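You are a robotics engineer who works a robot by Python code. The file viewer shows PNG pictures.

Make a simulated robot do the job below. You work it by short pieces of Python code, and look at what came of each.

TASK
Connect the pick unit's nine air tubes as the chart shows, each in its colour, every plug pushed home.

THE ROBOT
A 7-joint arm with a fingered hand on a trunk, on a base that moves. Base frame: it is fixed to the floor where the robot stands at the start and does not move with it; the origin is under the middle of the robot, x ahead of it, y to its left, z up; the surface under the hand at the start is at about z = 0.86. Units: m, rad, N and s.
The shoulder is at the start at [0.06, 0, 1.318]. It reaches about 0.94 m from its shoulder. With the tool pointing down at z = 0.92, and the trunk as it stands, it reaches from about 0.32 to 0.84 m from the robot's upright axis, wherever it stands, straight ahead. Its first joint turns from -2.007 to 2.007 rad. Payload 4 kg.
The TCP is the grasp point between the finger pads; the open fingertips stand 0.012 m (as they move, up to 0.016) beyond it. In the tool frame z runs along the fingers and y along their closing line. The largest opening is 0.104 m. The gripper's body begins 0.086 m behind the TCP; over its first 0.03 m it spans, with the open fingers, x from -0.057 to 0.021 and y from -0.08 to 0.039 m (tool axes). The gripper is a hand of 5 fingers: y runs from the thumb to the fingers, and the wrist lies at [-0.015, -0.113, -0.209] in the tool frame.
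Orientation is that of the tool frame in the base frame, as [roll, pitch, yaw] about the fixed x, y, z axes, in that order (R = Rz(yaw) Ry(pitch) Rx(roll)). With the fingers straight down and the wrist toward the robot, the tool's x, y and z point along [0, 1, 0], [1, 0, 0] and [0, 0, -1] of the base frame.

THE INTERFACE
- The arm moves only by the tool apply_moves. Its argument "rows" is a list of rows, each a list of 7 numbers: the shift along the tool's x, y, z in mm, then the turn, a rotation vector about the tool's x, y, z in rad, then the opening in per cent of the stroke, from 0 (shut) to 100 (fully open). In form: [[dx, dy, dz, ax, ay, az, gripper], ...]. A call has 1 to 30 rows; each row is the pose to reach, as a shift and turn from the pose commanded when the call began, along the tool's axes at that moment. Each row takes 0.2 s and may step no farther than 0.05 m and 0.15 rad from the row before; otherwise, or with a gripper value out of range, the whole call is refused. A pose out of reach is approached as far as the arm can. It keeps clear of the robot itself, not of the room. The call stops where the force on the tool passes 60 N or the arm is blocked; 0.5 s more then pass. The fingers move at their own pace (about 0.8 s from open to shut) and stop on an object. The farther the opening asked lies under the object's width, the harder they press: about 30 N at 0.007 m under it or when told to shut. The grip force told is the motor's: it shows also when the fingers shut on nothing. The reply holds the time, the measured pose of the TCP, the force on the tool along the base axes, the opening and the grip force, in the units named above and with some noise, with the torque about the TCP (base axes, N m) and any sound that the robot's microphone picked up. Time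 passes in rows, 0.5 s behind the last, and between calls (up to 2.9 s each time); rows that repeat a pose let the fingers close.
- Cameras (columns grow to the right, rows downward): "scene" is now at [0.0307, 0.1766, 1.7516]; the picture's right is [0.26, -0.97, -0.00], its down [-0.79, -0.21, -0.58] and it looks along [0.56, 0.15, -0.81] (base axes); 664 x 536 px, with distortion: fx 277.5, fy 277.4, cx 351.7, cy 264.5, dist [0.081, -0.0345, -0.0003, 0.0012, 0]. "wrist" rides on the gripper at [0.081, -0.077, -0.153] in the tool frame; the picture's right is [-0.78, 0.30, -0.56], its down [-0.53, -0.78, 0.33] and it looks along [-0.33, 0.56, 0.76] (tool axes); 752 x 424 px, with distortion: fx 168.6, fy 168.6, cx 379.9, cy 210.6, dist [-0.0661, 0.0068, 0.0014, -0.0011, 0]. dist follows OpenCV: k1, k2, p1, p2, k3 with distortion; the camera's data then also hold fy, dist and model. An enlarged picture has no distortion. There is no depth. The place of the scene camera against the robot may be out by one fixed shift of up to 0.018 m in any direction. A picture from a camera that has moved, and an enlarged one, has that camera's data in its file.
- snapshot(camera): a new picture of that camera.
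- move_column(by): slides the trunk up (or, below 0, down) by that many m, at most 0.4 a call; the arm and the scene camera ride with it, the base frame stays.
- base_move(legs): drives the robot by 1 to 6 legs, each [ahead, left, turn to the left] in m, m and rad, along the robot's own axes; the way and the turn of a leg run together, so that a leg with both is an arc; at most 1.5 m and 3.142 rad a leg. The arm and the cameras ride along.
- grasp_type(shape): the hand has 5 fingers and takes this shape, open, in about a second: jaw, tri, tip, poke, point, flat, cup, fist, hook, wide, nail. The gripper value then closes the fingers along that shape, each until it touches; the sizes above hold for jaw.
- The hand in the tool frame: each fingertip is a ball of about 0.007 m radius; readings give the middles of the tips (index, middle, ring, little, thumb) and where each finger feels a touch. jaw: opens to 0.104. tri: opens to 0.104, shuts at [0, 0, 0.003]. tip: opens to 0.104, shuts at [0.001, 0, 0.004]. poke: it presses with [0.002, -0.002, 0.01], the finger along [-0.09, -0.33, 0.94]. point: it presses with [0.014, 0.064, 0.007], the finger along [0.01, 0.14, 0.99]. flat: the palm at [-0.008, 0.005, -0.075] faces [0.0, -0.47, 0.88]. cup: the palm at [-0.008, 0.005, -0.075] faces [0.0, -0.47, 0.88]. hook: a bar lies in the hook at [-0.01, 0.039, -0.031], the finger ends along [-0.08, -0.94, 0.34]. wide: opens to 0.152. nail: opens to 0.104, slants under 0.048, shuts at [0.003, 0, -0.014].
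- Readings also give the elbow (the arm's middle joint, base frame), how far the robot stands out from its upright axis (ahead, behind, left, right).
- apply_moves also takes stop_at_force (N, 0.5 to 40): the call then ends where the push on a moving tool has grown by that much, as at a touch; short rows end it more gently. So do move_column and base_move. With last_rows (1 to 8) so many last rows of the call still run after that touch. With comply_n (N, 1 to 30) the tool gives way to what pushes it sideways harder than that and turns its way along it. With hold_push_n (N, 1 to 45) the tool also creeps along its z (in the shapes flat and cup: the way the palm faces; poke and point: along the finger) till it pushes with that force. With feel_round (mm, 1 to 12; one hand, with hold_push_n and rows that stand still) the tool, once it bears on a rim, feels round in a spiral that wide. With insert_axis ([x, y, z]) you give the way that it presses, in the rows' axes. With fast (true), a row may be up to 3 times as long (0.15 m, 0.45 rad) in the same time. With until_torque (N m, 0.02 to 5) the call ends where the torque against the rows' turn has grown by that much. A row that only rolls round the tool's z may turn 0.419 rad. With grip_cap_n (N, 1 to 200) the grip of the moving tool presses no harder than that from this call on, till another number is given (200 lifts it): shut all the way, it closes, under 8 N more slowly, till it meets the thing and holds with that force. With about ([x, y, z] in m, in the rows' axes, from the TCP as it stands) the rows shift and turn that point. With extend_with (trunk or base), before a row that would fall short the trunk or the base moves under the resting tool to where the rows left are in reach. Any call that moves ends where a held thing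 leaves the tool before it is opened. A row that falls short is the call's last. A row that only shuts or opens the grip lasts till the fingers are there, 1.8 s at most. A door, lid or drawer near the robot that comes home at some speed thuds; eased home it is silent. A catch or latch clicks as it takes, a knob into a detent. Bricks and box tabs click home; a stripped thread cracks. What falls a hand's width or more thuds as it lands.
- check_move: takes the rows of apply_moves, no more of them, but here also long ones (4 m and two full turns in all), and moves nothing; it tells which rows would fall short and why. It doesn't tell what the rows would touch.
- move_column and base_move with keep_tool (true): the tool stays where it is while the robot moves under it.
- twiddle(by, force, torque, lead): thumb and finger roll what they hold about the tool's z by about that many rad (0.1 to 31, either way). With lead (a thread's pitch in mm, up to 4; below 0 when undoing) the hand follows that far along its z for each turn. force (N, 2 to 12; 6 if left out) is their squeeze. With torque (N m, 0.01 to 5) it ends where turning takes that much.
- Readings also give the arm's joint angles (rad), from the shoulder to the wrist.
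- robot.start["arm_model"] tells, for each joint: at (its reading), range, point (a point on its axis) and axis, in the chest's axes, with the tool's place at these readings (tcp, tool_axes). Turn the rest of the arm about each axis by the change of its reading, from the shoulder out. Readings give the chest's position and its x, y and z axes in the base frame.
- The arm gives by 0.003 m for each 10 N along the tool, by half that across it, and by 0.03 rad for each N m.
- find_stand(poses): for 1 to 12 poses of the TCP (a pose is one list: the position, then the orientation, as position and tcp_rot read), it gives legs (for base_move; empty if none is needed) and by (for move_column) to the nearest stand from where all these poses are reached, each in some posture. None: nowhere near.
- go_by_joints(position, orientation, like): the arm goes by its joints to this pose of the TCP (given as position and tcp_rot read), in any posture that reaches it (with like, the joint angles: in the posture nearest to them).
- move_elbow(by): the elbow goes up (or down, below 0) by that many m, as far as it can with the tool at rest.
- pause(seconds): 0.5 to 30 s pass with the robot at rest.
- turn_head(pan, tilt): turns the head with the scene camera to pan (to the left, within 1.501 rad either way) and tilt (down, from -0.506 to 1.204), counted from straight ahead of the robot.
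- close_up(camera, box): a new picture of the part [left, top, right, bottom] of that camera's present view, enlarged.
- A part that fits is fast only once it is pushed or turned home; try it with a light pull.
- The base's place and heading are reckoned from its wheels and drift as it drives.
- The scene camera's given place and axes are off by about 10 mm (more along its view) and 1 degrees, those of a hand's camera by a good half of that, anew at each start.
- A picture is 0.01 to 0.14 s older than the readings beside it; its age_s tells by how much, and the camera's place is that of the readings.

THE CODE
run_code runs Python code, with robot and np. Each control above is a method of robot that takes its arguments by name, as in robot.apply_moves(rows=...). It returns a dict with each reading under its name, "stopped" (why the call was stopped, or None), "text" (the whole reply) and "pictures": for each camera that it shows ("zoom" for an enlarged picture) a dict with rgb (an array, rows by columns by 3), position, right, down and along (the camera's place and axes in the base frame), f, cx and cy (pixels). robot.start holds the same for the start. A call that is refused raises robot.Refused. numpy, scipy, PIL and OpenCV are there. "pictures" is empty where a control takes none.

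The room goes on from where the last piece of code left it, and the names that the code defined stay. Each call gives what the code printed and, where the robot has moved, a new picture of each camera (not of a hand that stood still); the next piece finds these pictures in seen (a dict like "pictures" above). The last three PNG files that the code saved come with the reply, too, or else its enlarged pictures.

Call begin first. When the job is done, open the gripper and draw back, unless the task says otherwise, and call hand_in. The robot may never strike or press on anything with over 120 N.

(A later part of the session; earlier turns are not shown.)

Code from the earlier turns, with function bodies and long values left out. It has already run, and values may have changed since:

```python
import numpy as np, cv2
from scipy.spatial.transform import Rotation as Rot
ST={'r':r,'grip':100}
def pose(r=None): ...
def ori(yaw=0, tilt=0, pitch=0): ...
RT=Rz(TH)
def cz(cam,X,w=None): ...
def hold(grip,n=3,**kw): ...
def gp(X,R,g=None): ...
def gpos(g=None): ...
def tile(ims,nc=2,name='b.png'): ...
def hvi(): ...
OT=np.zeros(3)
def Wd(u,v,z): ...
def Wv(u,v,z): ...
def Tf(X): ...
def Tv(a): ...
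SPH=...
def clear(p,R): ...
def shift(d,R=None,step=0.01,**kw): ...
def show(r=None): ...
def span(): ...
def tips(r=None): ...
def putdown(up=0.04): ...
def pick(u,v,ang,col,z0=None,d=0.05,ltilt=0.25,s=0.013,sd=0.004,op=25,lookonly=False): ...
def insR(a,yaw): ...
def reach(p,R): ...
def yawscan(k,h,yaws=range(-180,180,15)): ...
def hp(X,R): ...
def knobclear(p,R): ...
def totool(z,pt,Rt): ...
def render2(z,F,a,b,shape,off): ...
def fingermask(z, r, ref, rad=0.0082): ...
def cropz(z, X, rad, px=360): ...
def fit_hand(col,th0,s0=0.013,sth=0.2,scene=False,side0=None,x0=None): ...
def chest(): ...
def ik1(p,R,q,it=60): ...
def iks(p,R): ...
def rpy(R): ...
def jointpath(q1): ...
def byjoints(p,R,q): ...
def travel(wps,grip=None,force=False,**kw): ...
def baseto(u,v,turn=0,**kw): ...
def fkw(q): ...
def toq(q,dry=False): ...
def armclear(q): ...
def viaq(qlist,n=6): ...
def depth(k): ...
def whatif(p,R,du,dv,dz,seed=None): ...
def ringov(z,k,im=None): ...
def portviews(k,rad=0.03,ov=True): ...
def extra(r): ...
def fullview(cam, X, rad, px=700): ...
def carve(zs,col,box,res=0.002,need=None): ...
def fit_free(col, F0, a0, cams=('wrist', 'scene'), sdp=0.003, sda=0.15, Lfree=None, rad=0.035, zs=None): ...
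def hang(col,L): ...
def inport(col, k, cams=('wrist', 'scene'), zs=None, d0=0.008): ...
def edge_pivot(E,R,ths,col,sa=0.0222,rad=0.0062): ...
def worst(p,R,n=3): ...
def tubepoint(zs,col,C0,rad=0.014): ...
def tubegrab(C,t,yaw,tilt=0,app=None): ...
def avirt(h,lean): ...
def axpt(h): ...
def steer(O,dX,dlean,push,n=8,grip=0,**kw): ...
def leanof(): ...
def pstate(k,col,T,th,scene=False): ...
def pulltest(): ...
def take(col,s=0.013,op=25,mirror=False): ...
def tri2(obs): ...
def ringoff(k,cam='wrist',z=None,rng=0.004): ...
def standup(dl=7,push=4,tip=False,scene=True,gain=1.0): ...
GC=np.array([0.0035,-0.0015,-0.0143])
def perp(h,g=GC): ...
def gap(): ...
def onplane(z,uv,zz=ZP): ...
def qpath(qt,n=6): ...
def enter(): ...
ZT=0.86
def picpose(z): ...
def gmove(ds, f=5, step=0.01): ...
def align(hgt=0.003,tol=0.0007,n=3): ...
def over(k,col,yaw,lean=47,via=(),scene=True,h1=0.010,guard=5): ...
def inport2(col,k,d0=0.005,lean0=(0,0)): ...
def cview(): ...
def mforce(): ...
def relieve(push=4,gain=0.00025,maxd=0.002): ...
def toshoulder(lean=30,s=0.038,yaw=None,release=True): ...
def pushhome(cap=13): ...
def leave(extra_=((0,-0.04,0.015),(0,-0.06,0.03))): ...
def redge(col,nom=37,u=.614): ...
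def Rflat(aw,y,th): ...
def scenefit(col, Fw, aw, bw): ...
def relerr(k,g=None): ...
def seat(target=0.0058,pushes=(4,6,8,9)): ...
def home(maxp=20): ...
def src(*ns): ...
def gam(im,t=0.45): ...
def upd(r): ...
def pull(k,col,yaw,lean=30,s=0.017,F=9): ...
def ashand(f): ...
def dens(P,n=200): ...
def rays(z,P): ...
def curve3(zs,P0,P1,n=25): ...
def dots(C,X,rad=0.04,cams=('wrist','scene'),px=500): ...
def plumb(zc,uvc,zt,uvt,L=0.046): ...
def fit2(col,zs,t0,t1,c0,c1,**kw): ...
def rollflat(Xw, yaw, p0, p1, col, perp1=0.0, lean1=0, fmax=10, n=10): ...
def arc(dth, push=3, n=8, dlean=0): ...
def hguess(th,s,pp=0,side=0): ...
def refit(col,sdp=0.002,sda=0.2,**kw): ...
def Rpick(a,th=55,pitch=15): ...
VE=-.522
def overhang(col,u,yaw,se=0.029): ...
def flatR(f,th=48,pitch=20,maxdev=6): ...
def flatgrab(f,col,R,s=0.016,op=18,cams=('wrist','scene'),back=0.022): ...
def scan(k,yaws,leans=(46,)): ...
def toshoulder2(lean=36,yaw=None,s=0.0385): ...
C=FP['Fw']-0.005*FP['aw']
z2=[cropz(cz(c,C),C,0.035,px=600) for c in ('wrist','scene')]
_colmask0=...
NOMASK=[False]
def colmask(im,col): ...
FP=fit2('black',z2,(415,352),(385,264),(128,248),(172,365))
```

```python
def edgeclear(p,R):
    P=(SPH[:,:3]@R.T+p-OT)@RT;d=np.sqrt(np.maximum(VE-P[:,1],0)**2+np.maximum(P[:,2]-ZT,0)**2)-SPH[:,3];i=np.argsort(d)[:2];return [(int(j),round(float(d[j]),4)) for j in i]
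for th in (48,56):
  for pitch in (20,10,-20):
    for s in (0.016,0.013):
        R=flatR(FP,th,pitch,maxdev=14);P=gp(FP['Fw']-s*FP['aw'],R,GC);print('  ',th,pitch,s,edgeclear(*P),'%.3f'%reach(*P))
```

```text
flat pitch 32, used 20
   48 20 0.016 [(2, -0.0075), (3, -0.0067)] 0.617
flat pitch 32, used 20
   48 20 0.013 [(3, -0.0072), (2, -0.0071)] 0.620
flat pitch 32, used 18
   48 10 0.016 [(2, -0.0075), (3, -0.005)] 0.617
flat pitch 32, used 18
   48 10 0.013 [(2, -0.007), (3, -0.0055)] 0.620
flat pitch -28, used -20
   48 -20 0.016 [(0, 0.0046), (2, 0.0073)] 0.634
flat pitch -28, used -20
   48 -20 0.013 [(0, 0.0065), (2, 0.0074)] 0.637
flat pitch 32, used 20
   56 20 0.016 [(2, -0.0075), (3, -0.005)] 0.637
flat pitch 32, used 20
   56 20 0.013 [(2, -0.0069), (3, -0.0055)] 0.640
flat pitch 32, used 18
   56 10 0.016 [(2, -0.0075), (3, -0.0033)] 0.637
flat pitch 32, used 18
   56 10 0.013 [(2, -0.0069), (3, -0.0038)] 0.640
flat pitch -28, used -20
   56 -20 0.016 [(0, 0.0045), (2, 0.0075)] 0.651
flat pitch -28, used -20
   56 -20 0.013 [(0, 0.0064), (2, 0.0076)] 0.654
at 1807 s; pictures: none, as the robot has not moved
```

```python
R=flatR(FP,47,-20,maxdev=8);X=FP['Fw']-0.015*FP['aw'];p,_=gp(X,R,GC)
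print('heights',((SPH[:,:3]@R.T+p)[:,2]-SPH[:,3]-ZT)[-5:].round(3),clear(p,R))
travel([gp(X+[0,0,0.045],pose()[1],GC),gp(X+[0,0,0.045],R,GC)],grip=20,step=0.012,stop_at_force=4);show()
h=flatgrab(FP,'black',R,s=0.015)
```

```text
flat pitch -28, used -20
heights [0.065 0.049 0.052 0.073 0.017] {'chart': 0.495, 'wall': 0.298, 'table': -0.017, 'unit': 0.144, 'plugs': 0.527}
G [ 0.6287 -0.5394  0.9058] F [-0.3, 0.3, 0.3] elbow [ 0.33  -0.343  1.315] arm-chart 0.225 q [1.318, 1.557, 0.222, 0.997, -1.635, -0.81, 0.063] 
{'chart': 0.495, 'wall': 0.298, 'table': -0.017, 'unit': 0.144, 'plugs': 0.527} reach 0.636
free fit: tip [ 0.641  -0.5634  0.8543] axis [ 0.41 -0.9  -0.18] Lfree 12.3 score 186 spread 0.2
G-X [-1.2 -0.9  1.6]
G [ 0.6313 -0.541   0.8602] F [0.0, 0.3, 0.4] elbow [ 0.339 -0.338  1.269] arm-chart 0.225 q [1.288, 1.688, 0.194, 0.845, -1.637, -0.833, 0.093] 
w 0.0074 gf 8.0 F [-0.4, -0.5, 0.3] i [2.7, 10.0, -13.4] t [3.5, -13.1, -14.8] touch [1.6, 4.4, -10.5] [1.2, -7.8, -13.0] 
w 0.0058 gf 11.9 F [0.4, 0.1, -0.7] i [4.2, 8.8, -13.5] t [3.5, -13.1, -14.8] touch [2.2, 5.0, -10.6] [1.0, -7.9, -12.3] 
hand fit: s 13.5 theta 46.4 side -1.7 roll 0.1 off [1.  0.4 1.1] tip [-13.6  -2.5   4.5] score 221 spread 0.5mm [-0.4  0.2]
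[ 0.0018  0.0134 -0.0002]
at 1819 s; pictures: scene, wrist, b.png
```

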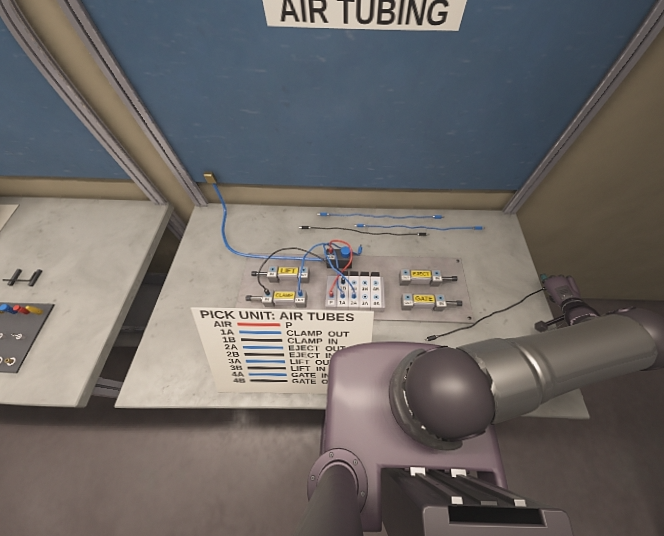

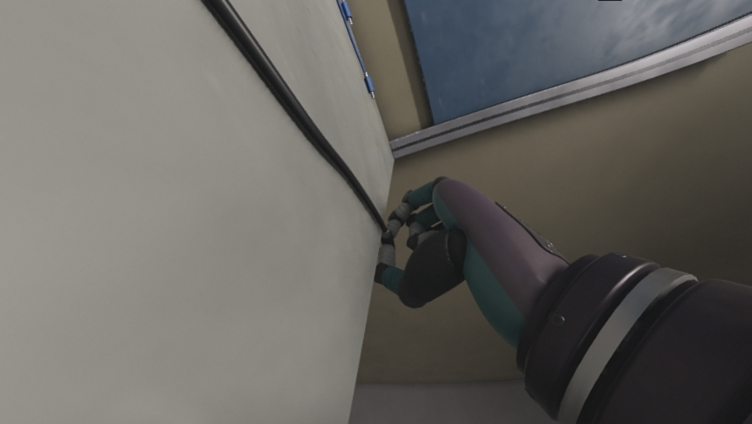

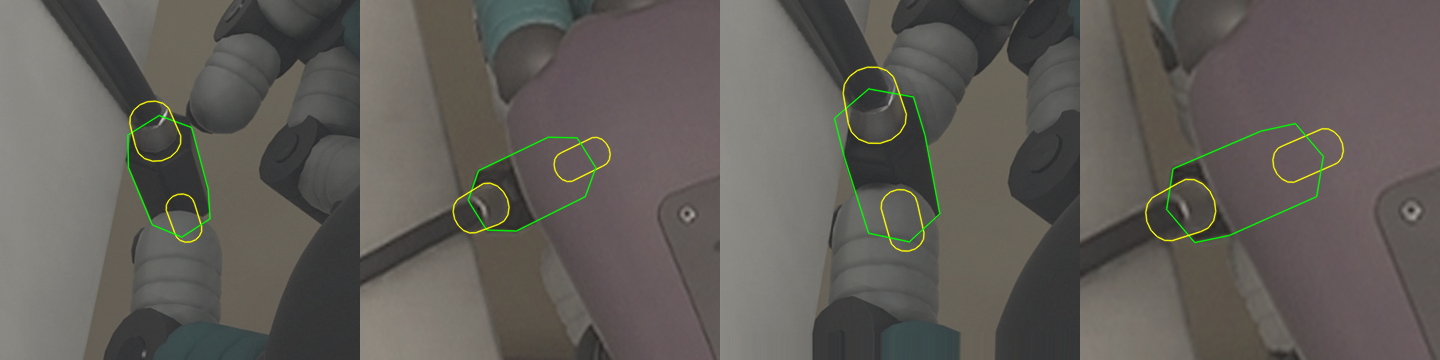

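```python
NOMASK[0]=False
gmove([(0,0,0.04)],f=4)
R=ori(np.radians(15),np.radians(-20),np.radians(10))
travel([gp(Wd(.60,-.46,1.05),R),gp(Wd(.55,-.34,1.24),R),gp(Wd(.55,-.28,1.39),R),gp(Wd(.70,-.18,1.39),R),gp(Wd(.80,-.10,1.36),ori(np.radians(20),np.radians(-10),0))],step=0.035);tips();upd(robot.move_elbow(by=0.1));upd(robot.pause(seconds=1.5));show()
C=Wd(.78,-.02,.97)
zs=[fullview(c,C,0.14) for c in ('wrist','scene')];tile([gam(z['rgb'],0.5) for z in zs],2)
```

```text
w 0.0053 gf 12.1 F [-0.2, 0.1, -0.3] i [4.1, 8.3, -14.5] t [3.0, -14.3, -13.9] touch [1.6, 3.0, -9.2] [-0.2, -9.0, -11.2] 
G [ 0.7998 -0.1015  1.3602] F [0.2, 0.3, -1.0] elbow [ 0.366 -0.013  1.638] arm-chart 0.224 q [0.082, 0.361, -0.255, 1.461, -2.635, -0.761, 2.171]
at 1835 s; pictures: scene, wrist, b.png
```

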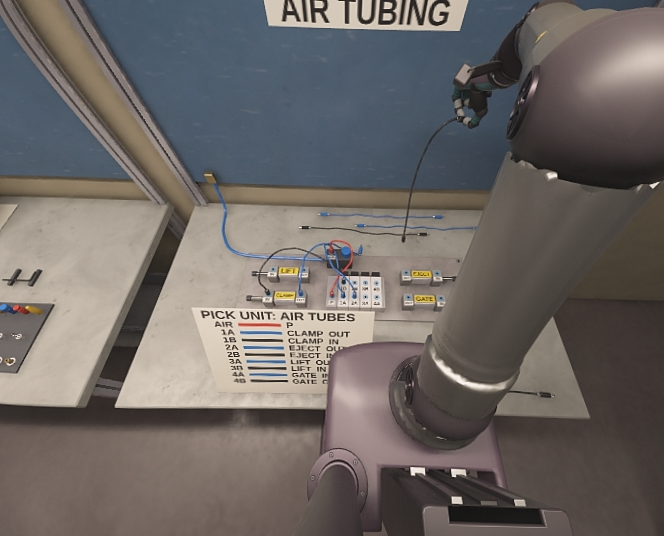

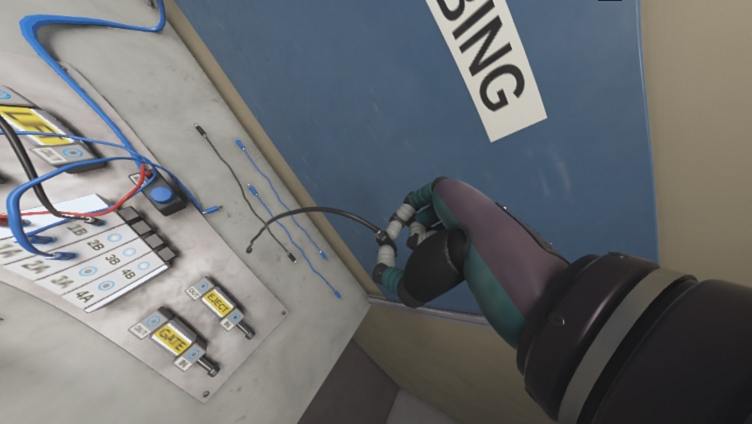

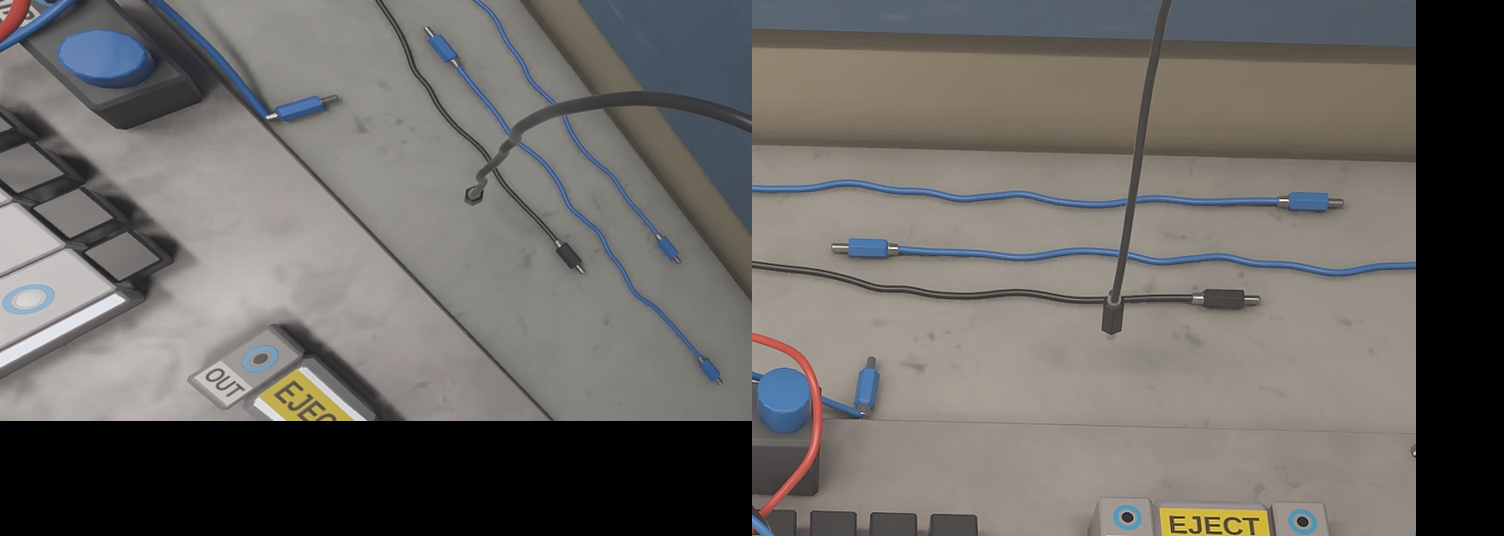

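```python
def laydown(Pd,T,Rins,Gend,yaw=30):
    G=gpos();d=Pd-G-[0,0,0.024];R0=pose()[1];G1=T-d;print('hang',Tv(d),'G1',Tf(G1));u_=(Gend-G1)*[1,1,0];u_/=np.linalg.norm(u_)
    Rm=Rot.from_matrix([R0,Rins]).mean().as_matrix();M=(G1+Gend)/2+[0,0,0.02]
    travel([gp(G1+[0,0,0.03],R0),gp(G1-[0,0,0.004],R0),gp(G1+0.04*u_+[0,0,-.03],R0),gp(M,Rm),gp(Gend,Rins)],step=0.02,stop_at_force=4);tips();show()
Pd=tri2([(zs[0],(473,195)),(zs[1],(360,317))]);print(Tf(Pd))
h=ST['h'];Rins=insR(avirt(h,np.radians(45)),np.radians(35))
laydown(Pd,Wd(.818,-.02,.866),Rins,Wd(.625,.06,1.06))
h=fit_hand('black',h['th'],s0=h['s'],scene=True);ST['h']=h;print(np.round(perp(h),4))
scan('B2',(20,30,40,50,60),(45,))
C=Wd(.70,.08,.98)
zs=[fullview(c,C,0.2) for c in ('wrist','scene')];tile([gam(z['rgb'],0.5) for z in zs],2);tile(h['ims'],2,'a.png')
```

```text
[ 0.7989 -0.0412  0.9086]
hang [-0.0009  0.0603 -0.4756] G1 [ 0.8189 -0.0803  1.3416]
w 0.0046 gf 11.8 F [-0.6, -0.1, -1.1] i [5.0, 8.5, -13.5] t [4.7, -12.5, -15.0] touch [2.4, 4.3, -10.2] [2.7, -7.6, -10.3] 
G [0.6258 0.0583 1.0592] F [-0.6, -0.1, -1.1] elbow [ 0.508 -0.103  1.513] arm-chart 0.216 q [0.365, 0.951, 0.033, 1.878, -1.887, -1.035, 1.368] 
hand fit: s 15.1 theta 66.7 side 1.9 roll 4.3 off [1.4 0.1 3.3] tip [-18.6  -1.   -0.3] score 571 spread 1.4mm [-0.   1.1]
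[ 0.0041  0.0139 -0.0003]
20 45 ins 0.006 0.002 0.077 | shoulder 0.027 0.008 0.059
30 45 ins 0.006 0.008 0.09 | shoulder 0.027 0.015 0.066
40 45 ins 0.009 0.008 0.104 | shoulder 0.025 0.014 0.076
50 45 ins 0.01 0.005 0.119 | shoulder 0.02 0.01 0.088
60 45 ins 0.007 -0.0 0.134 | shoulder 0.015 0.006 0.101
at 1858 s; pictures: scene, wrist, b.png, a.png
```

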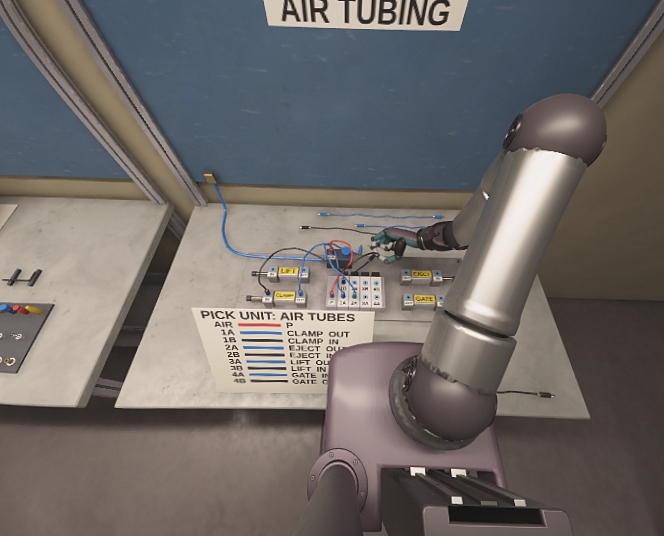

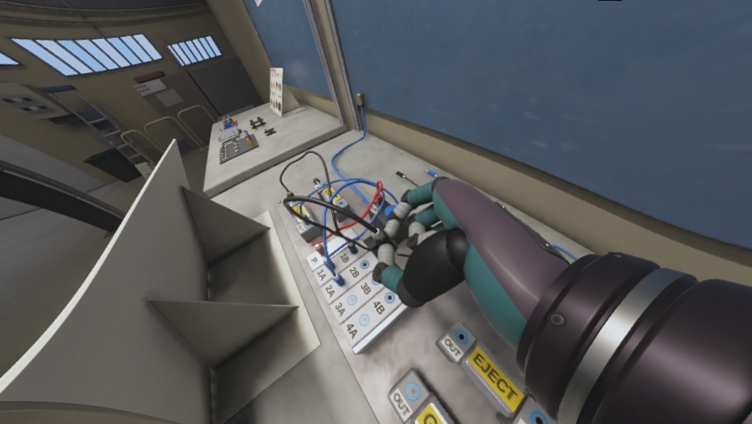

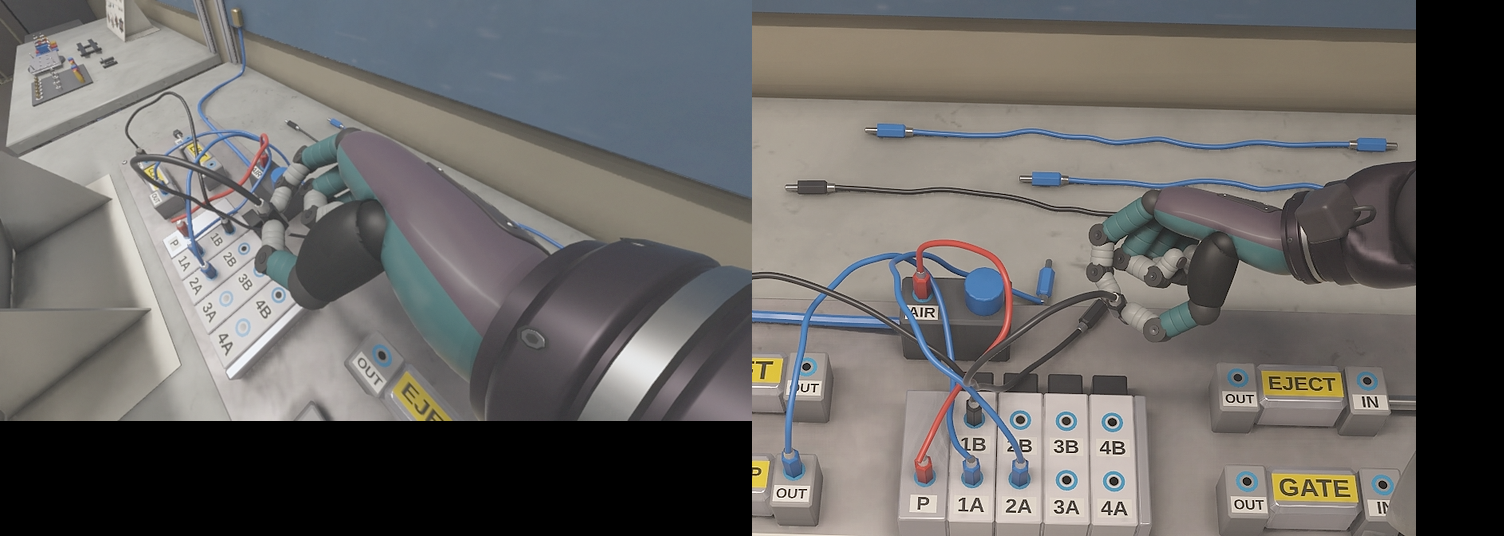

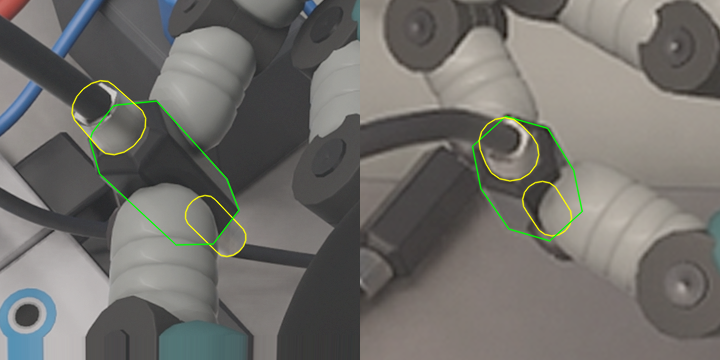

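```python
R=ori(0,0,np.radians(3))
travel([gp(Wd(.62,.01,1.0),ori(np.radians(15),np.radians(20))),gp(Wd(.614,.005,.95),R)],step=0.012,stop_at_force=4);tips();show()
h=fit_hand('black',h['th'],s0=h['s']);ST['h']=h;print(np.round(perp(h),4));ringoff('B4')
C=Wd(.65,.08,.93);zs=[fullview(c,C,0.14) for c in ('wrist','scene')];tile([gam(z['rgb'],0.5) for z in zs],2);tile([h['im'],hvi()],2,'a.png')
```

```text
w 0.0047 gf 11.7 F [-0.3, 0.9, 0.3] i [5.0, 8.5, -13.5] t [4.7, -12.5, -15.0] touch [2.3, 4.3, -11.4] [1.8, -7.9, -9.9] 
G [0.6145 0.0067 0.9499] F [-0.3, 0.9, 0.3] elbow [0.535 0.043 1.495] arm-chart 0.055 q [-0.147, 1.012, -0.175, 2.218, -0.141, -0.682, 0.241] 
hand fit: s 13.9 theta 63.2 side 0.6 roll 4.0 off [ 1.2 -0.4  2.4] tip [-17.1  -2.1  -0.2] score 287 spread 0.9mm 
[ 0.0033  0.0127 -0.0009]
ring B4 wrist off mm 1.0 0.1 score 91.9
at 1865 s; pictures: scene, wrist, b.png, a.png
```

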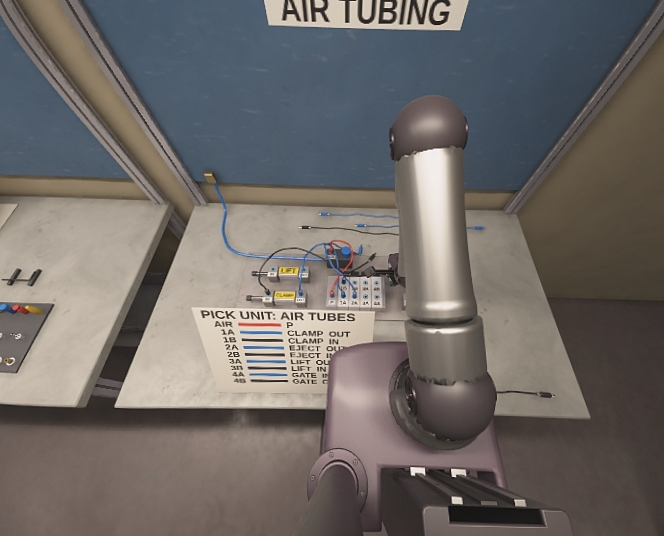

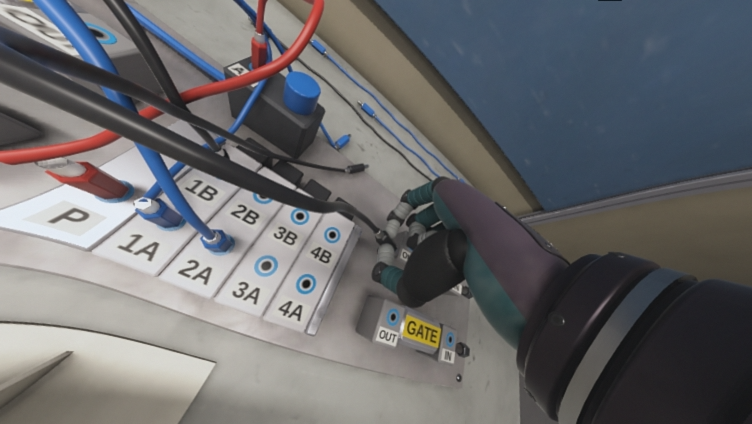

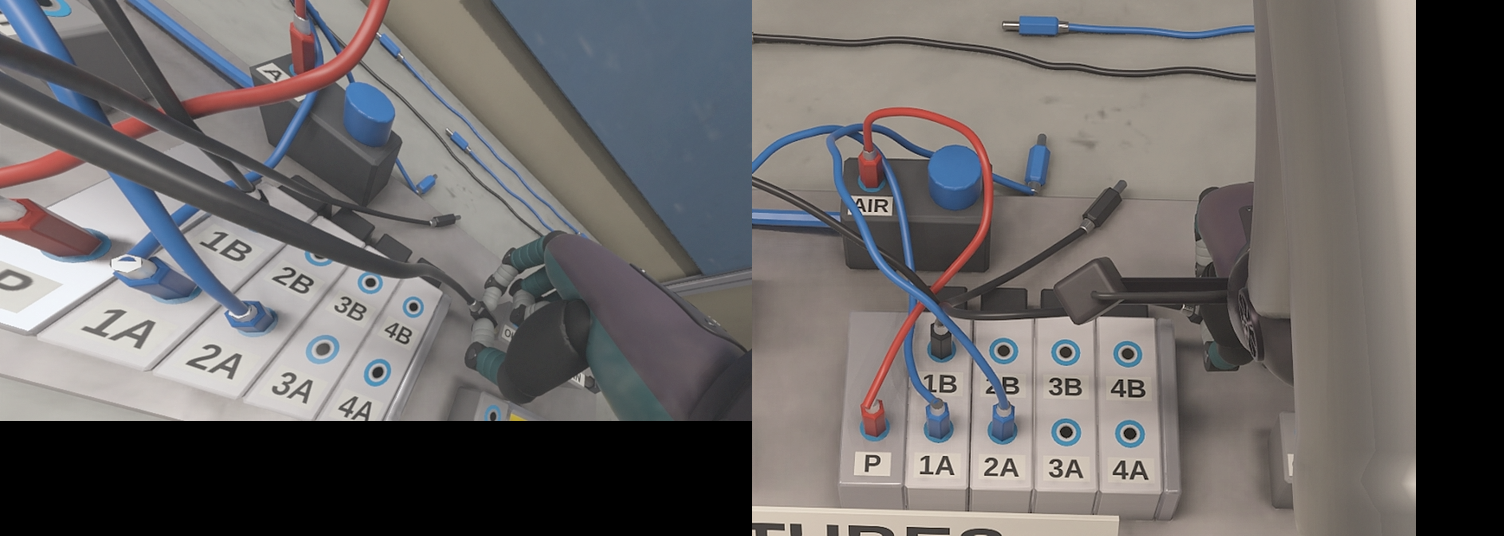

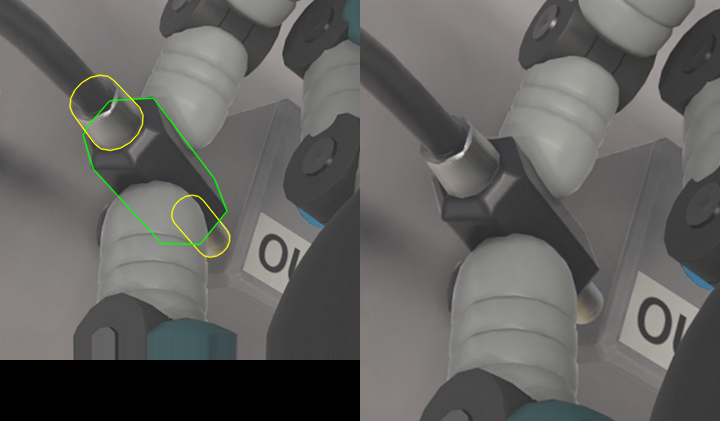

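```python
off,_=ringoff('B4');E=Wd(.614,.0265,.9068)+off
ims=edge_pivot(E,R,[50],'black',sa=.023,rad=.003);show();print(np.round(perp(ST['h']),4))
h=fit_hand('black',np.radians(45),s0=0.014,sth=0.12);ST['h']=h;print(np.round(perp(h),4))
tile(ims+[h['im'],hvi()],3)
```

```text
ring B4 wrist off mm 1.0 0.1 score 92.1
w 0.0056 gf 11.9 F [1.7, -0.7, 0.5] i [3.6, 8.9, -12.5] t [3.4, -13.4, -14.5] touch [1.6, 4.0, -10.5] [2.3, -8.1, -11.8] 
edge in tool [ 8.5 -0.7 -2.8] aim [ 8.9  0.  -3.6]
hand fit: s 15.8 theta 29.9 side -2.1 roll 6.3 off [-0.5  0.4 -0.3] tip [-10.8  -2.9  10.3] score 234 spread 0.6mm 
G [0.6173 0.0133 0.9067] F [1.7, -0.7, 0.5] elbow [0.558 0.051 1.451] arm-chart 0.047 q [-0.162, 1.154, -0.155, 2.133, -0.091, -0.733, 0.234] 
[-0.0002  0.0165 -0.0004]
hand fit: s 16.2 theta 30.0 side -2.9 roll 9.5 off [-0.6  0.4 -0.3] tip [-11.2  -3.3  10.5] score 238 spread 0.2mm 
[-0.0003  0.0169 -0.0003]
at 1871 s; pictures: scene, wrist, b.png
```

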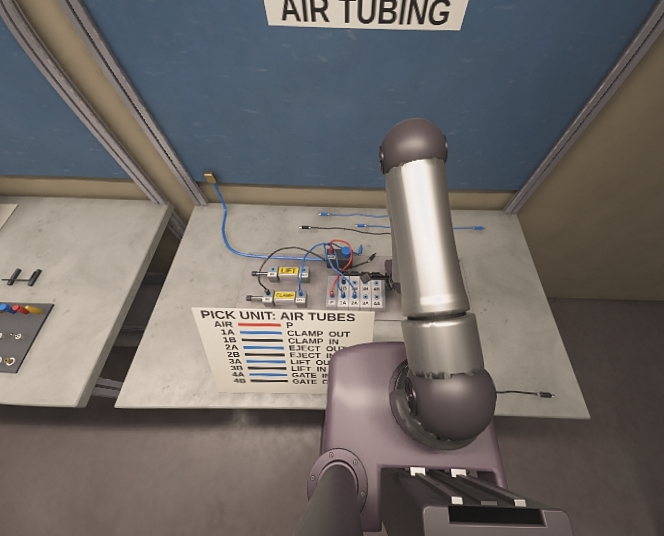

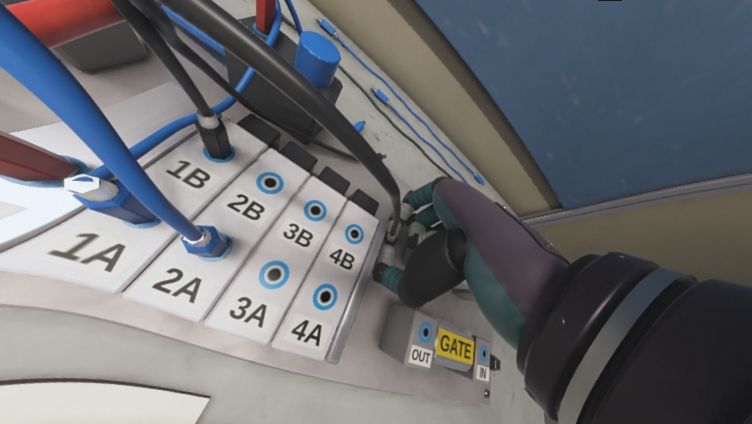

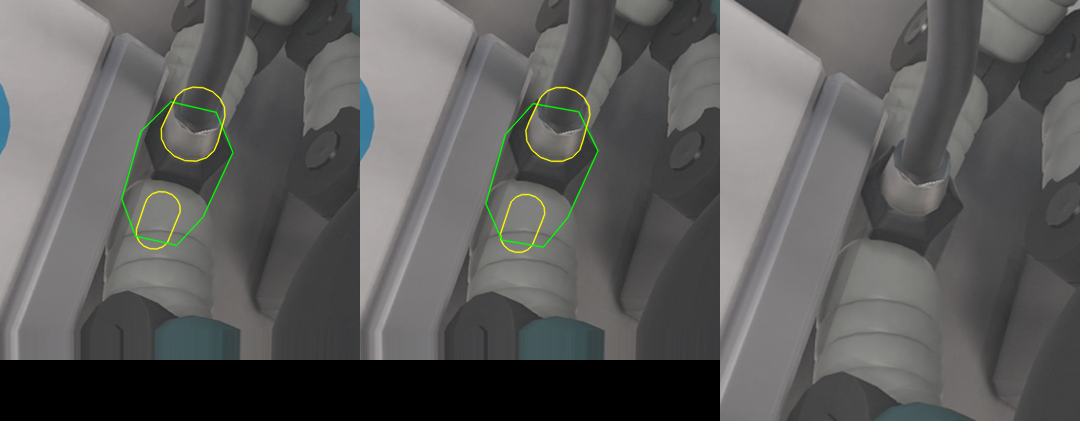

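```python
shift(Wv(0,-0.005,0.002),step=0.003);gmove([(0,-0.003,0.04),(0.01,0,0.05)],f=4);tips()
R=ori(np.radians(10),np.radians(-25),np.radians(10))
travel([gp(Wd(.68,-.02,1.12),R),gp(Wd(.76,-.03,1.28),R),gp(Wd(.81,-.02,1.38),R)],step=0.02,stop_at_force=4);tips();upd(robot.pause(seconds=1.5));show()
h=fit_hand('black',h['th']+0.1,s0=h['s']);ST['h']=h;print(np.round(perp(h),4))
C=Wd(.78,.05,1.0)
zs=[fullview(c,C,0.16) for c in ('wrist','scene')];tile([gam(z['rgb'],0.5) for z in zs],2);tile([h['im']],1,'a.png')
```

```text
w 0.0055 gf 12.4 F [-0.9, 0.0, -0.4] i [3.6, 8.9, -12.5] t [3.4, -13.4, -14.5] touch [2.3, 4.1, -11.2] [2.2, -7.5, -11.6] 
w 0.0059 gf 12.3 F [-0.4, -1.0, -0.7] i [3.6, 8.9, -12.5] t [1.8, -13.3, -15.2] touch [0.8, 4.4, -11.8] [1.0, -8.1, -12.1] 
G [ 0.8096 -0.0195  1.3811] F [-0.2, 0.2, 0.4] elbow [0.375 0.076 1.626] arm-chart 0.223 q [-0.529, 0.45, -0.648, 1.333, -0.052, 0.878, -0.253] 
hand fit: s 15.3 theta 43.5 side 0.0 roll -0.0 off [0.4 0.3 0.4] tip [-15.7  -1.8   6.3] score 301 spread 1.2mm 
[ 0.0003  0.0162 -0.0004]
at 1898 s; pictures: scene, wrist, b.png, a.png
```

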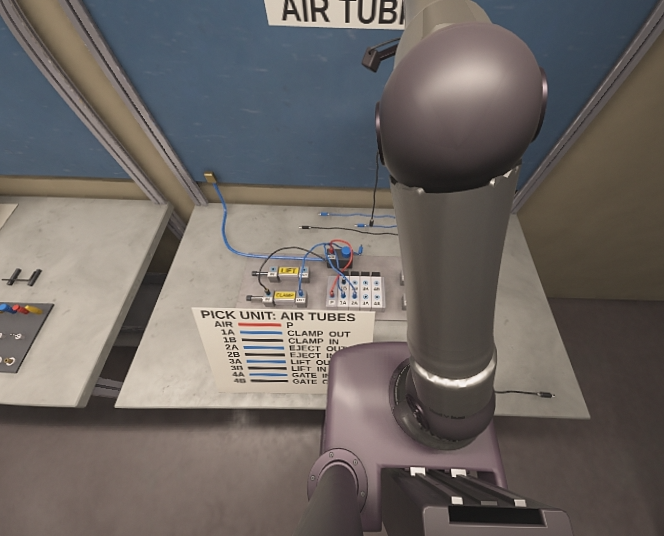

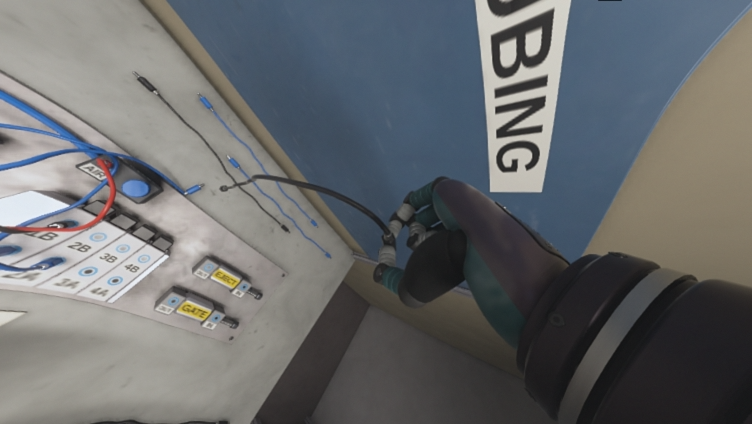

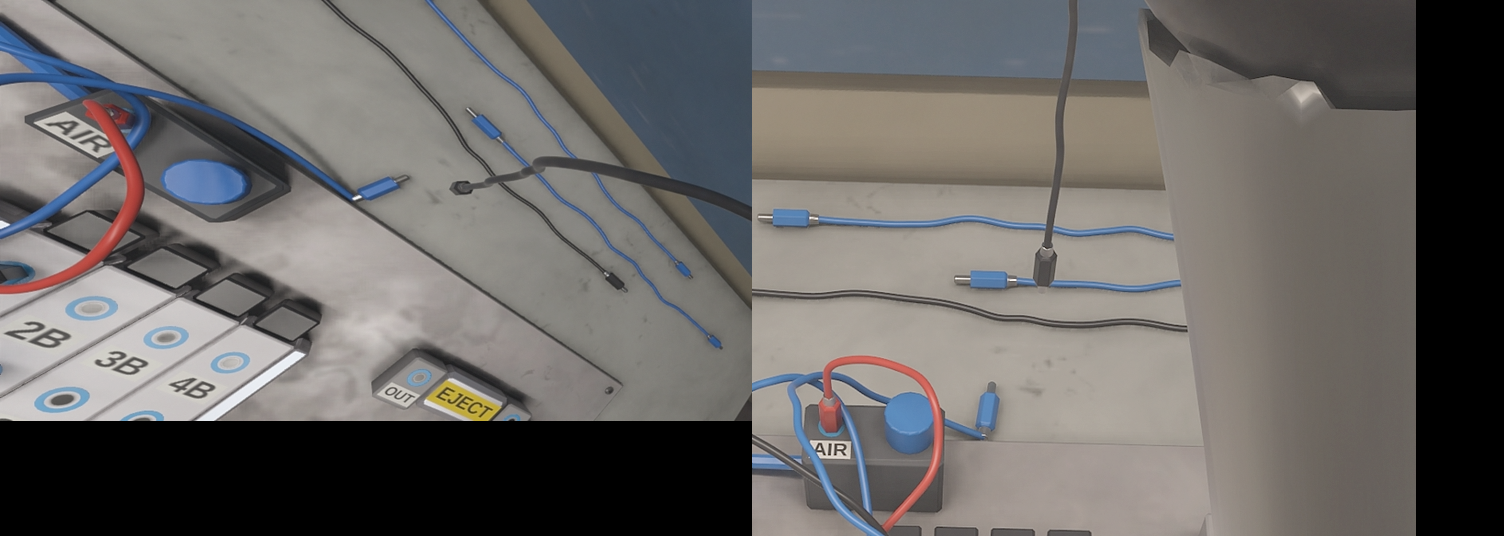

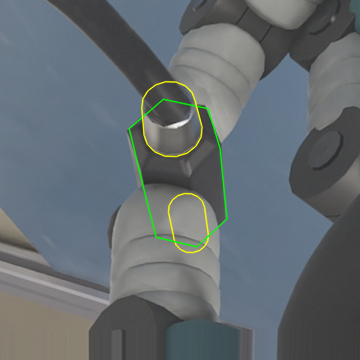

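```python
Pd=tri2([(zs[0],(460,187)),(zs[1],(292,268))]);print(Tf(Pd))
G=gpos();d=Pd-G-[0,0,0.024];R0=pose()[1];G1=Wd(.822,.26,.866)-d;print('hang',Tv(d),'G1',Tf(G1))
h=ST['h'];Rins=insR(avirt(h,np.radians(44)),np.radians(35));Rm=ori(np.radians(25),np.radians(10))
travel([gp(G1+[0,0,0.06],R0),gp(G1-[0,0,0.004],R0),gp(G1+Wv(-.05,0,-.03),R0)],step=0.025,stop_at_force=4);show()
travel([gp(Wd(.68,.12,1.20),Rm),gp(Wd(.62,.07,1.09),Rins)],step=0.02,stop_at_force=4);tips();show()
h=fit_hand('black',h['th']+0.1,s0=h['s'],scene=True);ST['h']=h;print(np.round(perp(h),4))
C=Wd(.70,.17,.98)
zs=[fullview(c,C,0.2) for c in ('wrist','scene')];tile([gam(z['rgb'],0.5) for z in zs],2);tile(h['ims'],2,'a.png')
```

```text
[0.7953 0.0741 0.9848]
hang [-0.0143  0.0935 -0.4203] G1 [0.8363 0.1665 1.2863]
G [0.7885 0.1663 1.2567] F [0.4, -0.8, -0.2] elbow [0.377 0.171 1.584] arm-chart 0.224 q [-0.906, 0.672, -0.686, 1.428, -0.138, 0.768, 0.218] 
w 0.0058 gf 11.6 F [0.0, 0.0, -0.6] i [5.5, 8.4, -13.3] t [4.1, -13.6, -14.5] touch [2.6, 4.1, -11.6] [3.0, -8.3, -11.1] 
G [0.6191 0.0703 1.0896] F [0.0, 0.0, -0.6] elbow [ 0.461 -0.166  1.529] arm-chart 0.216 q [0.641, 0.89, 0.403, 1.939, 0.984, 0.803, -1.562] 
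hand fit: s 14.8 theta 47.1 side -0.8 roll 4.1 off [-0.4  0.2 -0.4] tip [-15.3  -2.7   3.9] score 728 spread 0.9mm [0.5 1. ]
[ 0.0006  0.0142 -0.0009]
at 1925 s; pictures: scene, wrist, b.png, a.png
```

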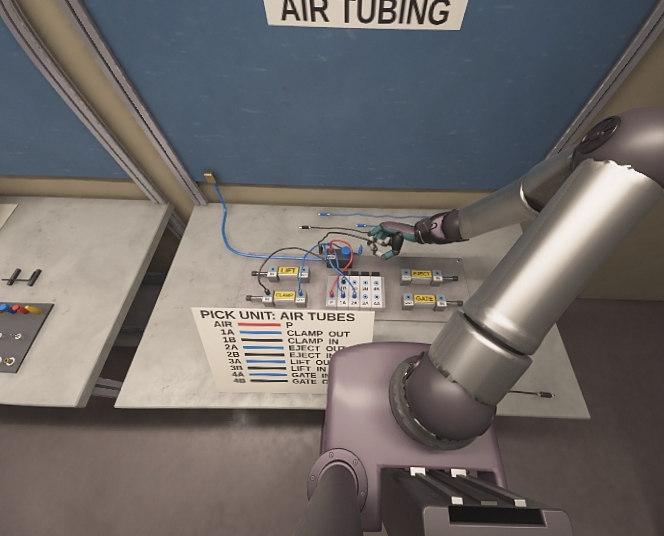

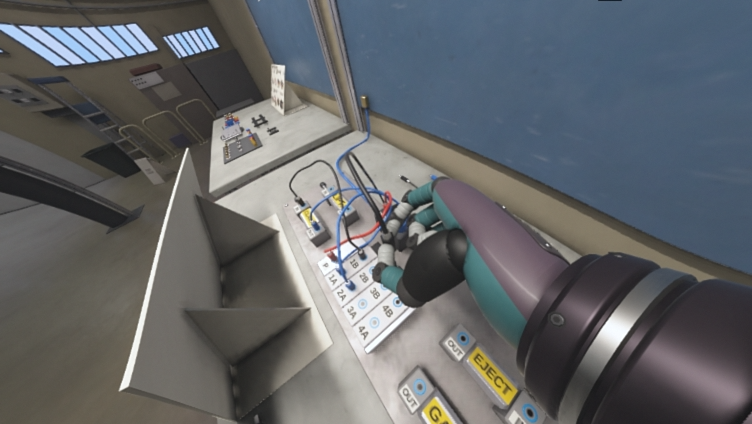

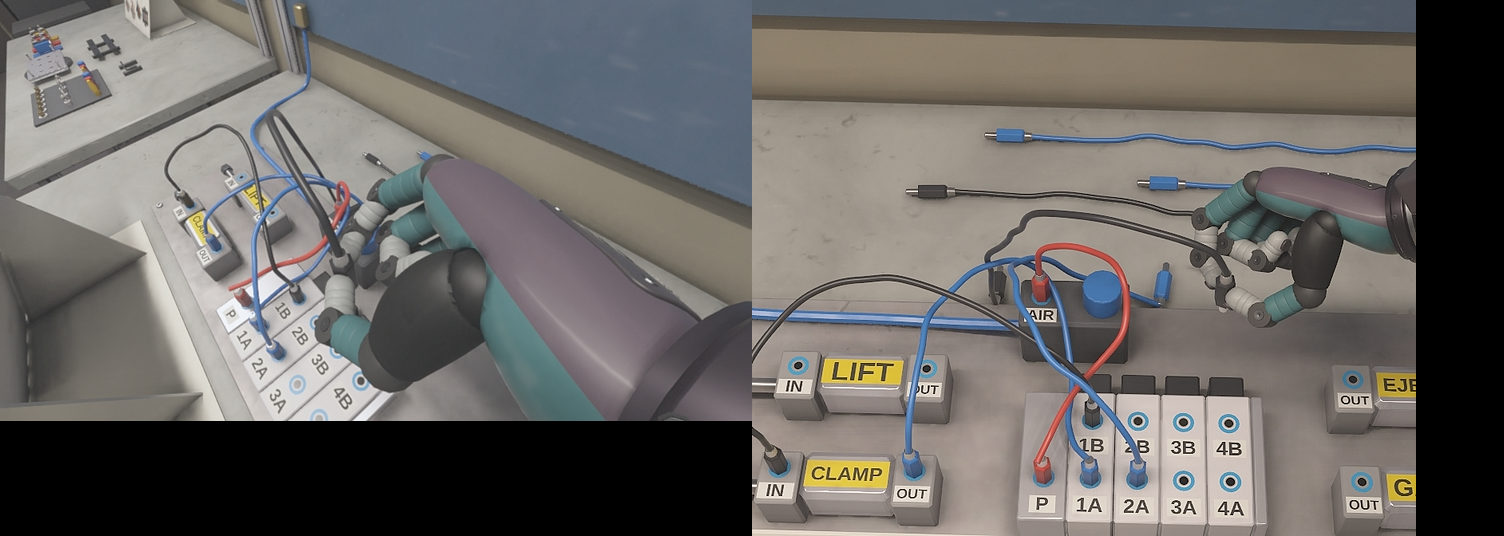

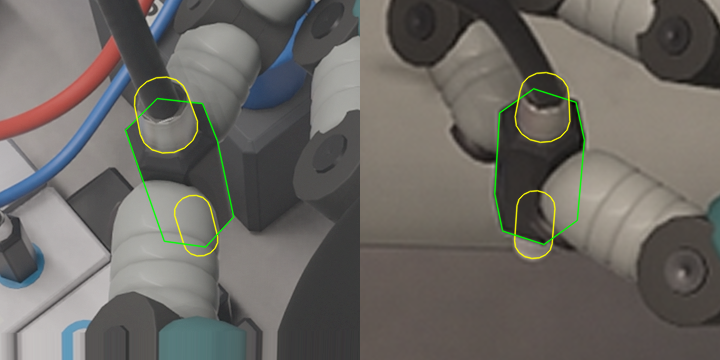

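```python
over('B2','black',35,lean=47,via=[(Wd(.61,.07,.98),None),(Wd(.602,.09,.932),None)],h1=0.009,guard=3.5)
e=enter();h=pstate('B2','black',ST['T'],ST['h']['th'],scene=True);print(np.round(perp(h),4));tile(h['ims']+portviews('B2'),4)
```

```text
hand fit: s 15.2 theta 47.2 side -1.9 roll -0.9 off [-0.  -0.3 -0.1] tip [-16.2  -3.3   4.7] score 673 spread 0.4mm [-0.4  0.8]
ring B2 wrist off mm -0.7 -0.1 score 23.4
hand fit: s 15.7 theta 47.4 side -2.5 roll -1.2 off [-0.1 -0.2 -0.1] tip [-16.6  -3.5   4.9] score 662 spread 0.3mm [-0.3  0.4]
ring B2 wrist off mm 0.4 -0.7 score 19.2
ring B2 scene off mm 0.3 -0.8 score 26.7
  scene [0.5 0.6 3. ] 233  wrist [0.2 0.6 3.2]
tip-ring [0.3 0.6 3.2]
G [0.6041 0.1254 0.9457] F [0.2, 0.3, -0.2] elbow [ 0.521 -0.204  1.376] arm-chart 0.158 q [0.627, 1.381, 0.463, 1.792, 1.082, 0.604, -1.881] 
{'chart': 0.099, 'wall': 0.286, 'table': 0.066, 'unit': 0.018, 'plugs': 0.016}
ring B2 wrist off mm 0.4 -0.7 score 19.1
ring B2 scene off mm 0.3 -0.6 score 26.6
  scene [0.5 0.4 3. ] 234  wrist [0.2 0.6 3.2]
tip-ring [0.2 0.5 3.4]

ring B2 wrist off mm 1.2 -1.6 score 9.4
ring B2 scene off mm 0.4 -0.8 score 24.1
  scene [ 0.5 -1.5 -2.6] 239  wrist [-0.3 -1.1 -1.9]
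tip-ring [ 0.5 -1.6 -2.3] by arm -2.4 [-0.2  0.   2.3]
hand fit: s 16.1 theta 46.0 side -1.9 roll 2.2 off [0.3 0.3 0.4] tip [-17.3  -2.5   6. ] score 615 spread 0.1mm [ 0.4 -0.5]
 lean 47.0 plug axis [-0.003  0.02  -1.   ] incl 1.2 tip-T [ 1.1 -0.7 -3.5] O-T [ 1.2 -1.2 24.6] F [-0.2  0.   2.3] unit 0.012
[ 0.0002  0.017  -0.    ]
at 1937 s; pictures: scene, wrist, b.png
```

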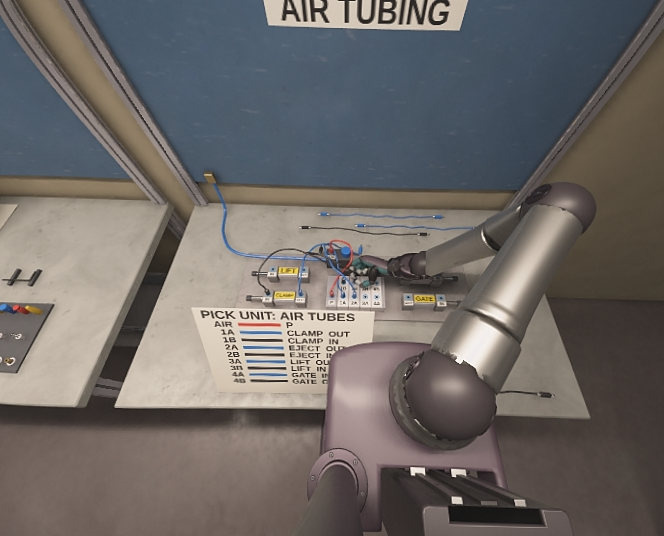

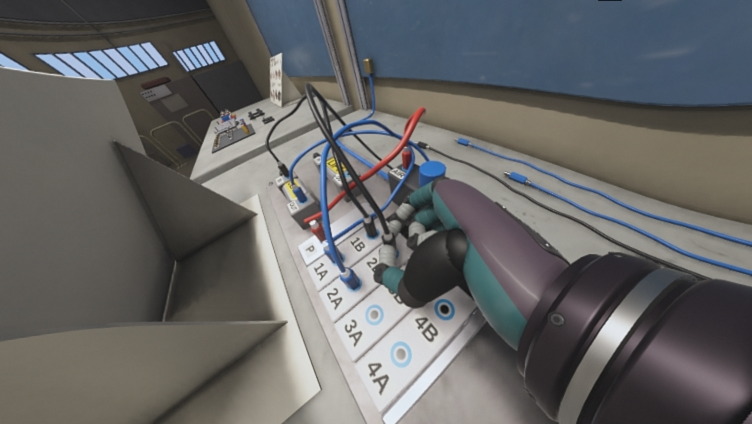

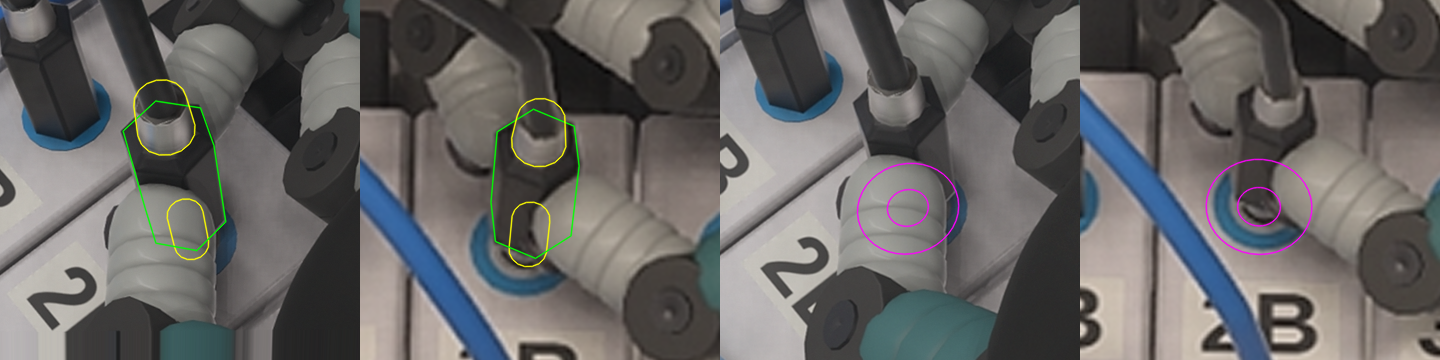

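```python
h=standup(dl=0,push=4,gain=.7)
h=seat(target=0.0075,pushes=(5,7,8,9,10));tile(h['ims']+portviews('B2',ov=False),4);tips()
```

```text
steer [-0.8  0.9  0. ]
None []
hand fit: s 15.7 theta 47.8 side -2.8 roll -0.1 off [0.5 0.  0.5] tip [-17.3  -3.1   5.2] score 640 spread 0.4mm [-0.7 -0.4]
 lean 47.1 plug axis [ 0.001 -0.014 -1.   ] incl 0.8 tip-T [ 1.4  0.1 -4.9] O-T [ 1.4  0.5 22.8] F [-1.3  0.2  4.5] unit 0.013
5 tip-T [ 1.5  0.3 -5. ] F [-0.4 -1.   3.7] gap 22.5 gf 11.9
7 tip-T [ 0.2  0.6 -6.4] F [-0.6 -0.7  4.1] gap 22.0 gf 12.6
8 tip-T [ 0.4  0.1 -6.8] F [ 0.2 -0.7  4.6] gap 22.0 gf 12.2
9 tip-T [ 0.7 -0.5 -7.7] F [ 0.1 -0.6  7.2] gap 22.4 gf 12.0
hand fit: s 15.6 theta 49.3 side -3.0 roll -0.5 off [0.4 0.3 0.4] tip [-16.8  -3.5   3.9] score 657 spread 0.2mm [ 0.6 -0.6]
 lean 47.2 plug axis [ 0.011 -0.038 -0.999] incl 2.2 tip-T [ 0.7 -1.2 -6.5] O-T [ 0.4 -0.2 21.1] F [ 0.6 -1.2  6.8] unit 0.009
[ 0.0005  0.0153 -0.0005]
w 0.0064 gf 12.0 F [1.1, -0.7, 6.8] i [3.7, 8.9, -14.2] t [3.7, -13.5, -14.8] touch [2.7, 3.9, -11.0] [2.1, -8.6, -12.5]
at 1942 s; pictures: scene, wrist, b.png
```

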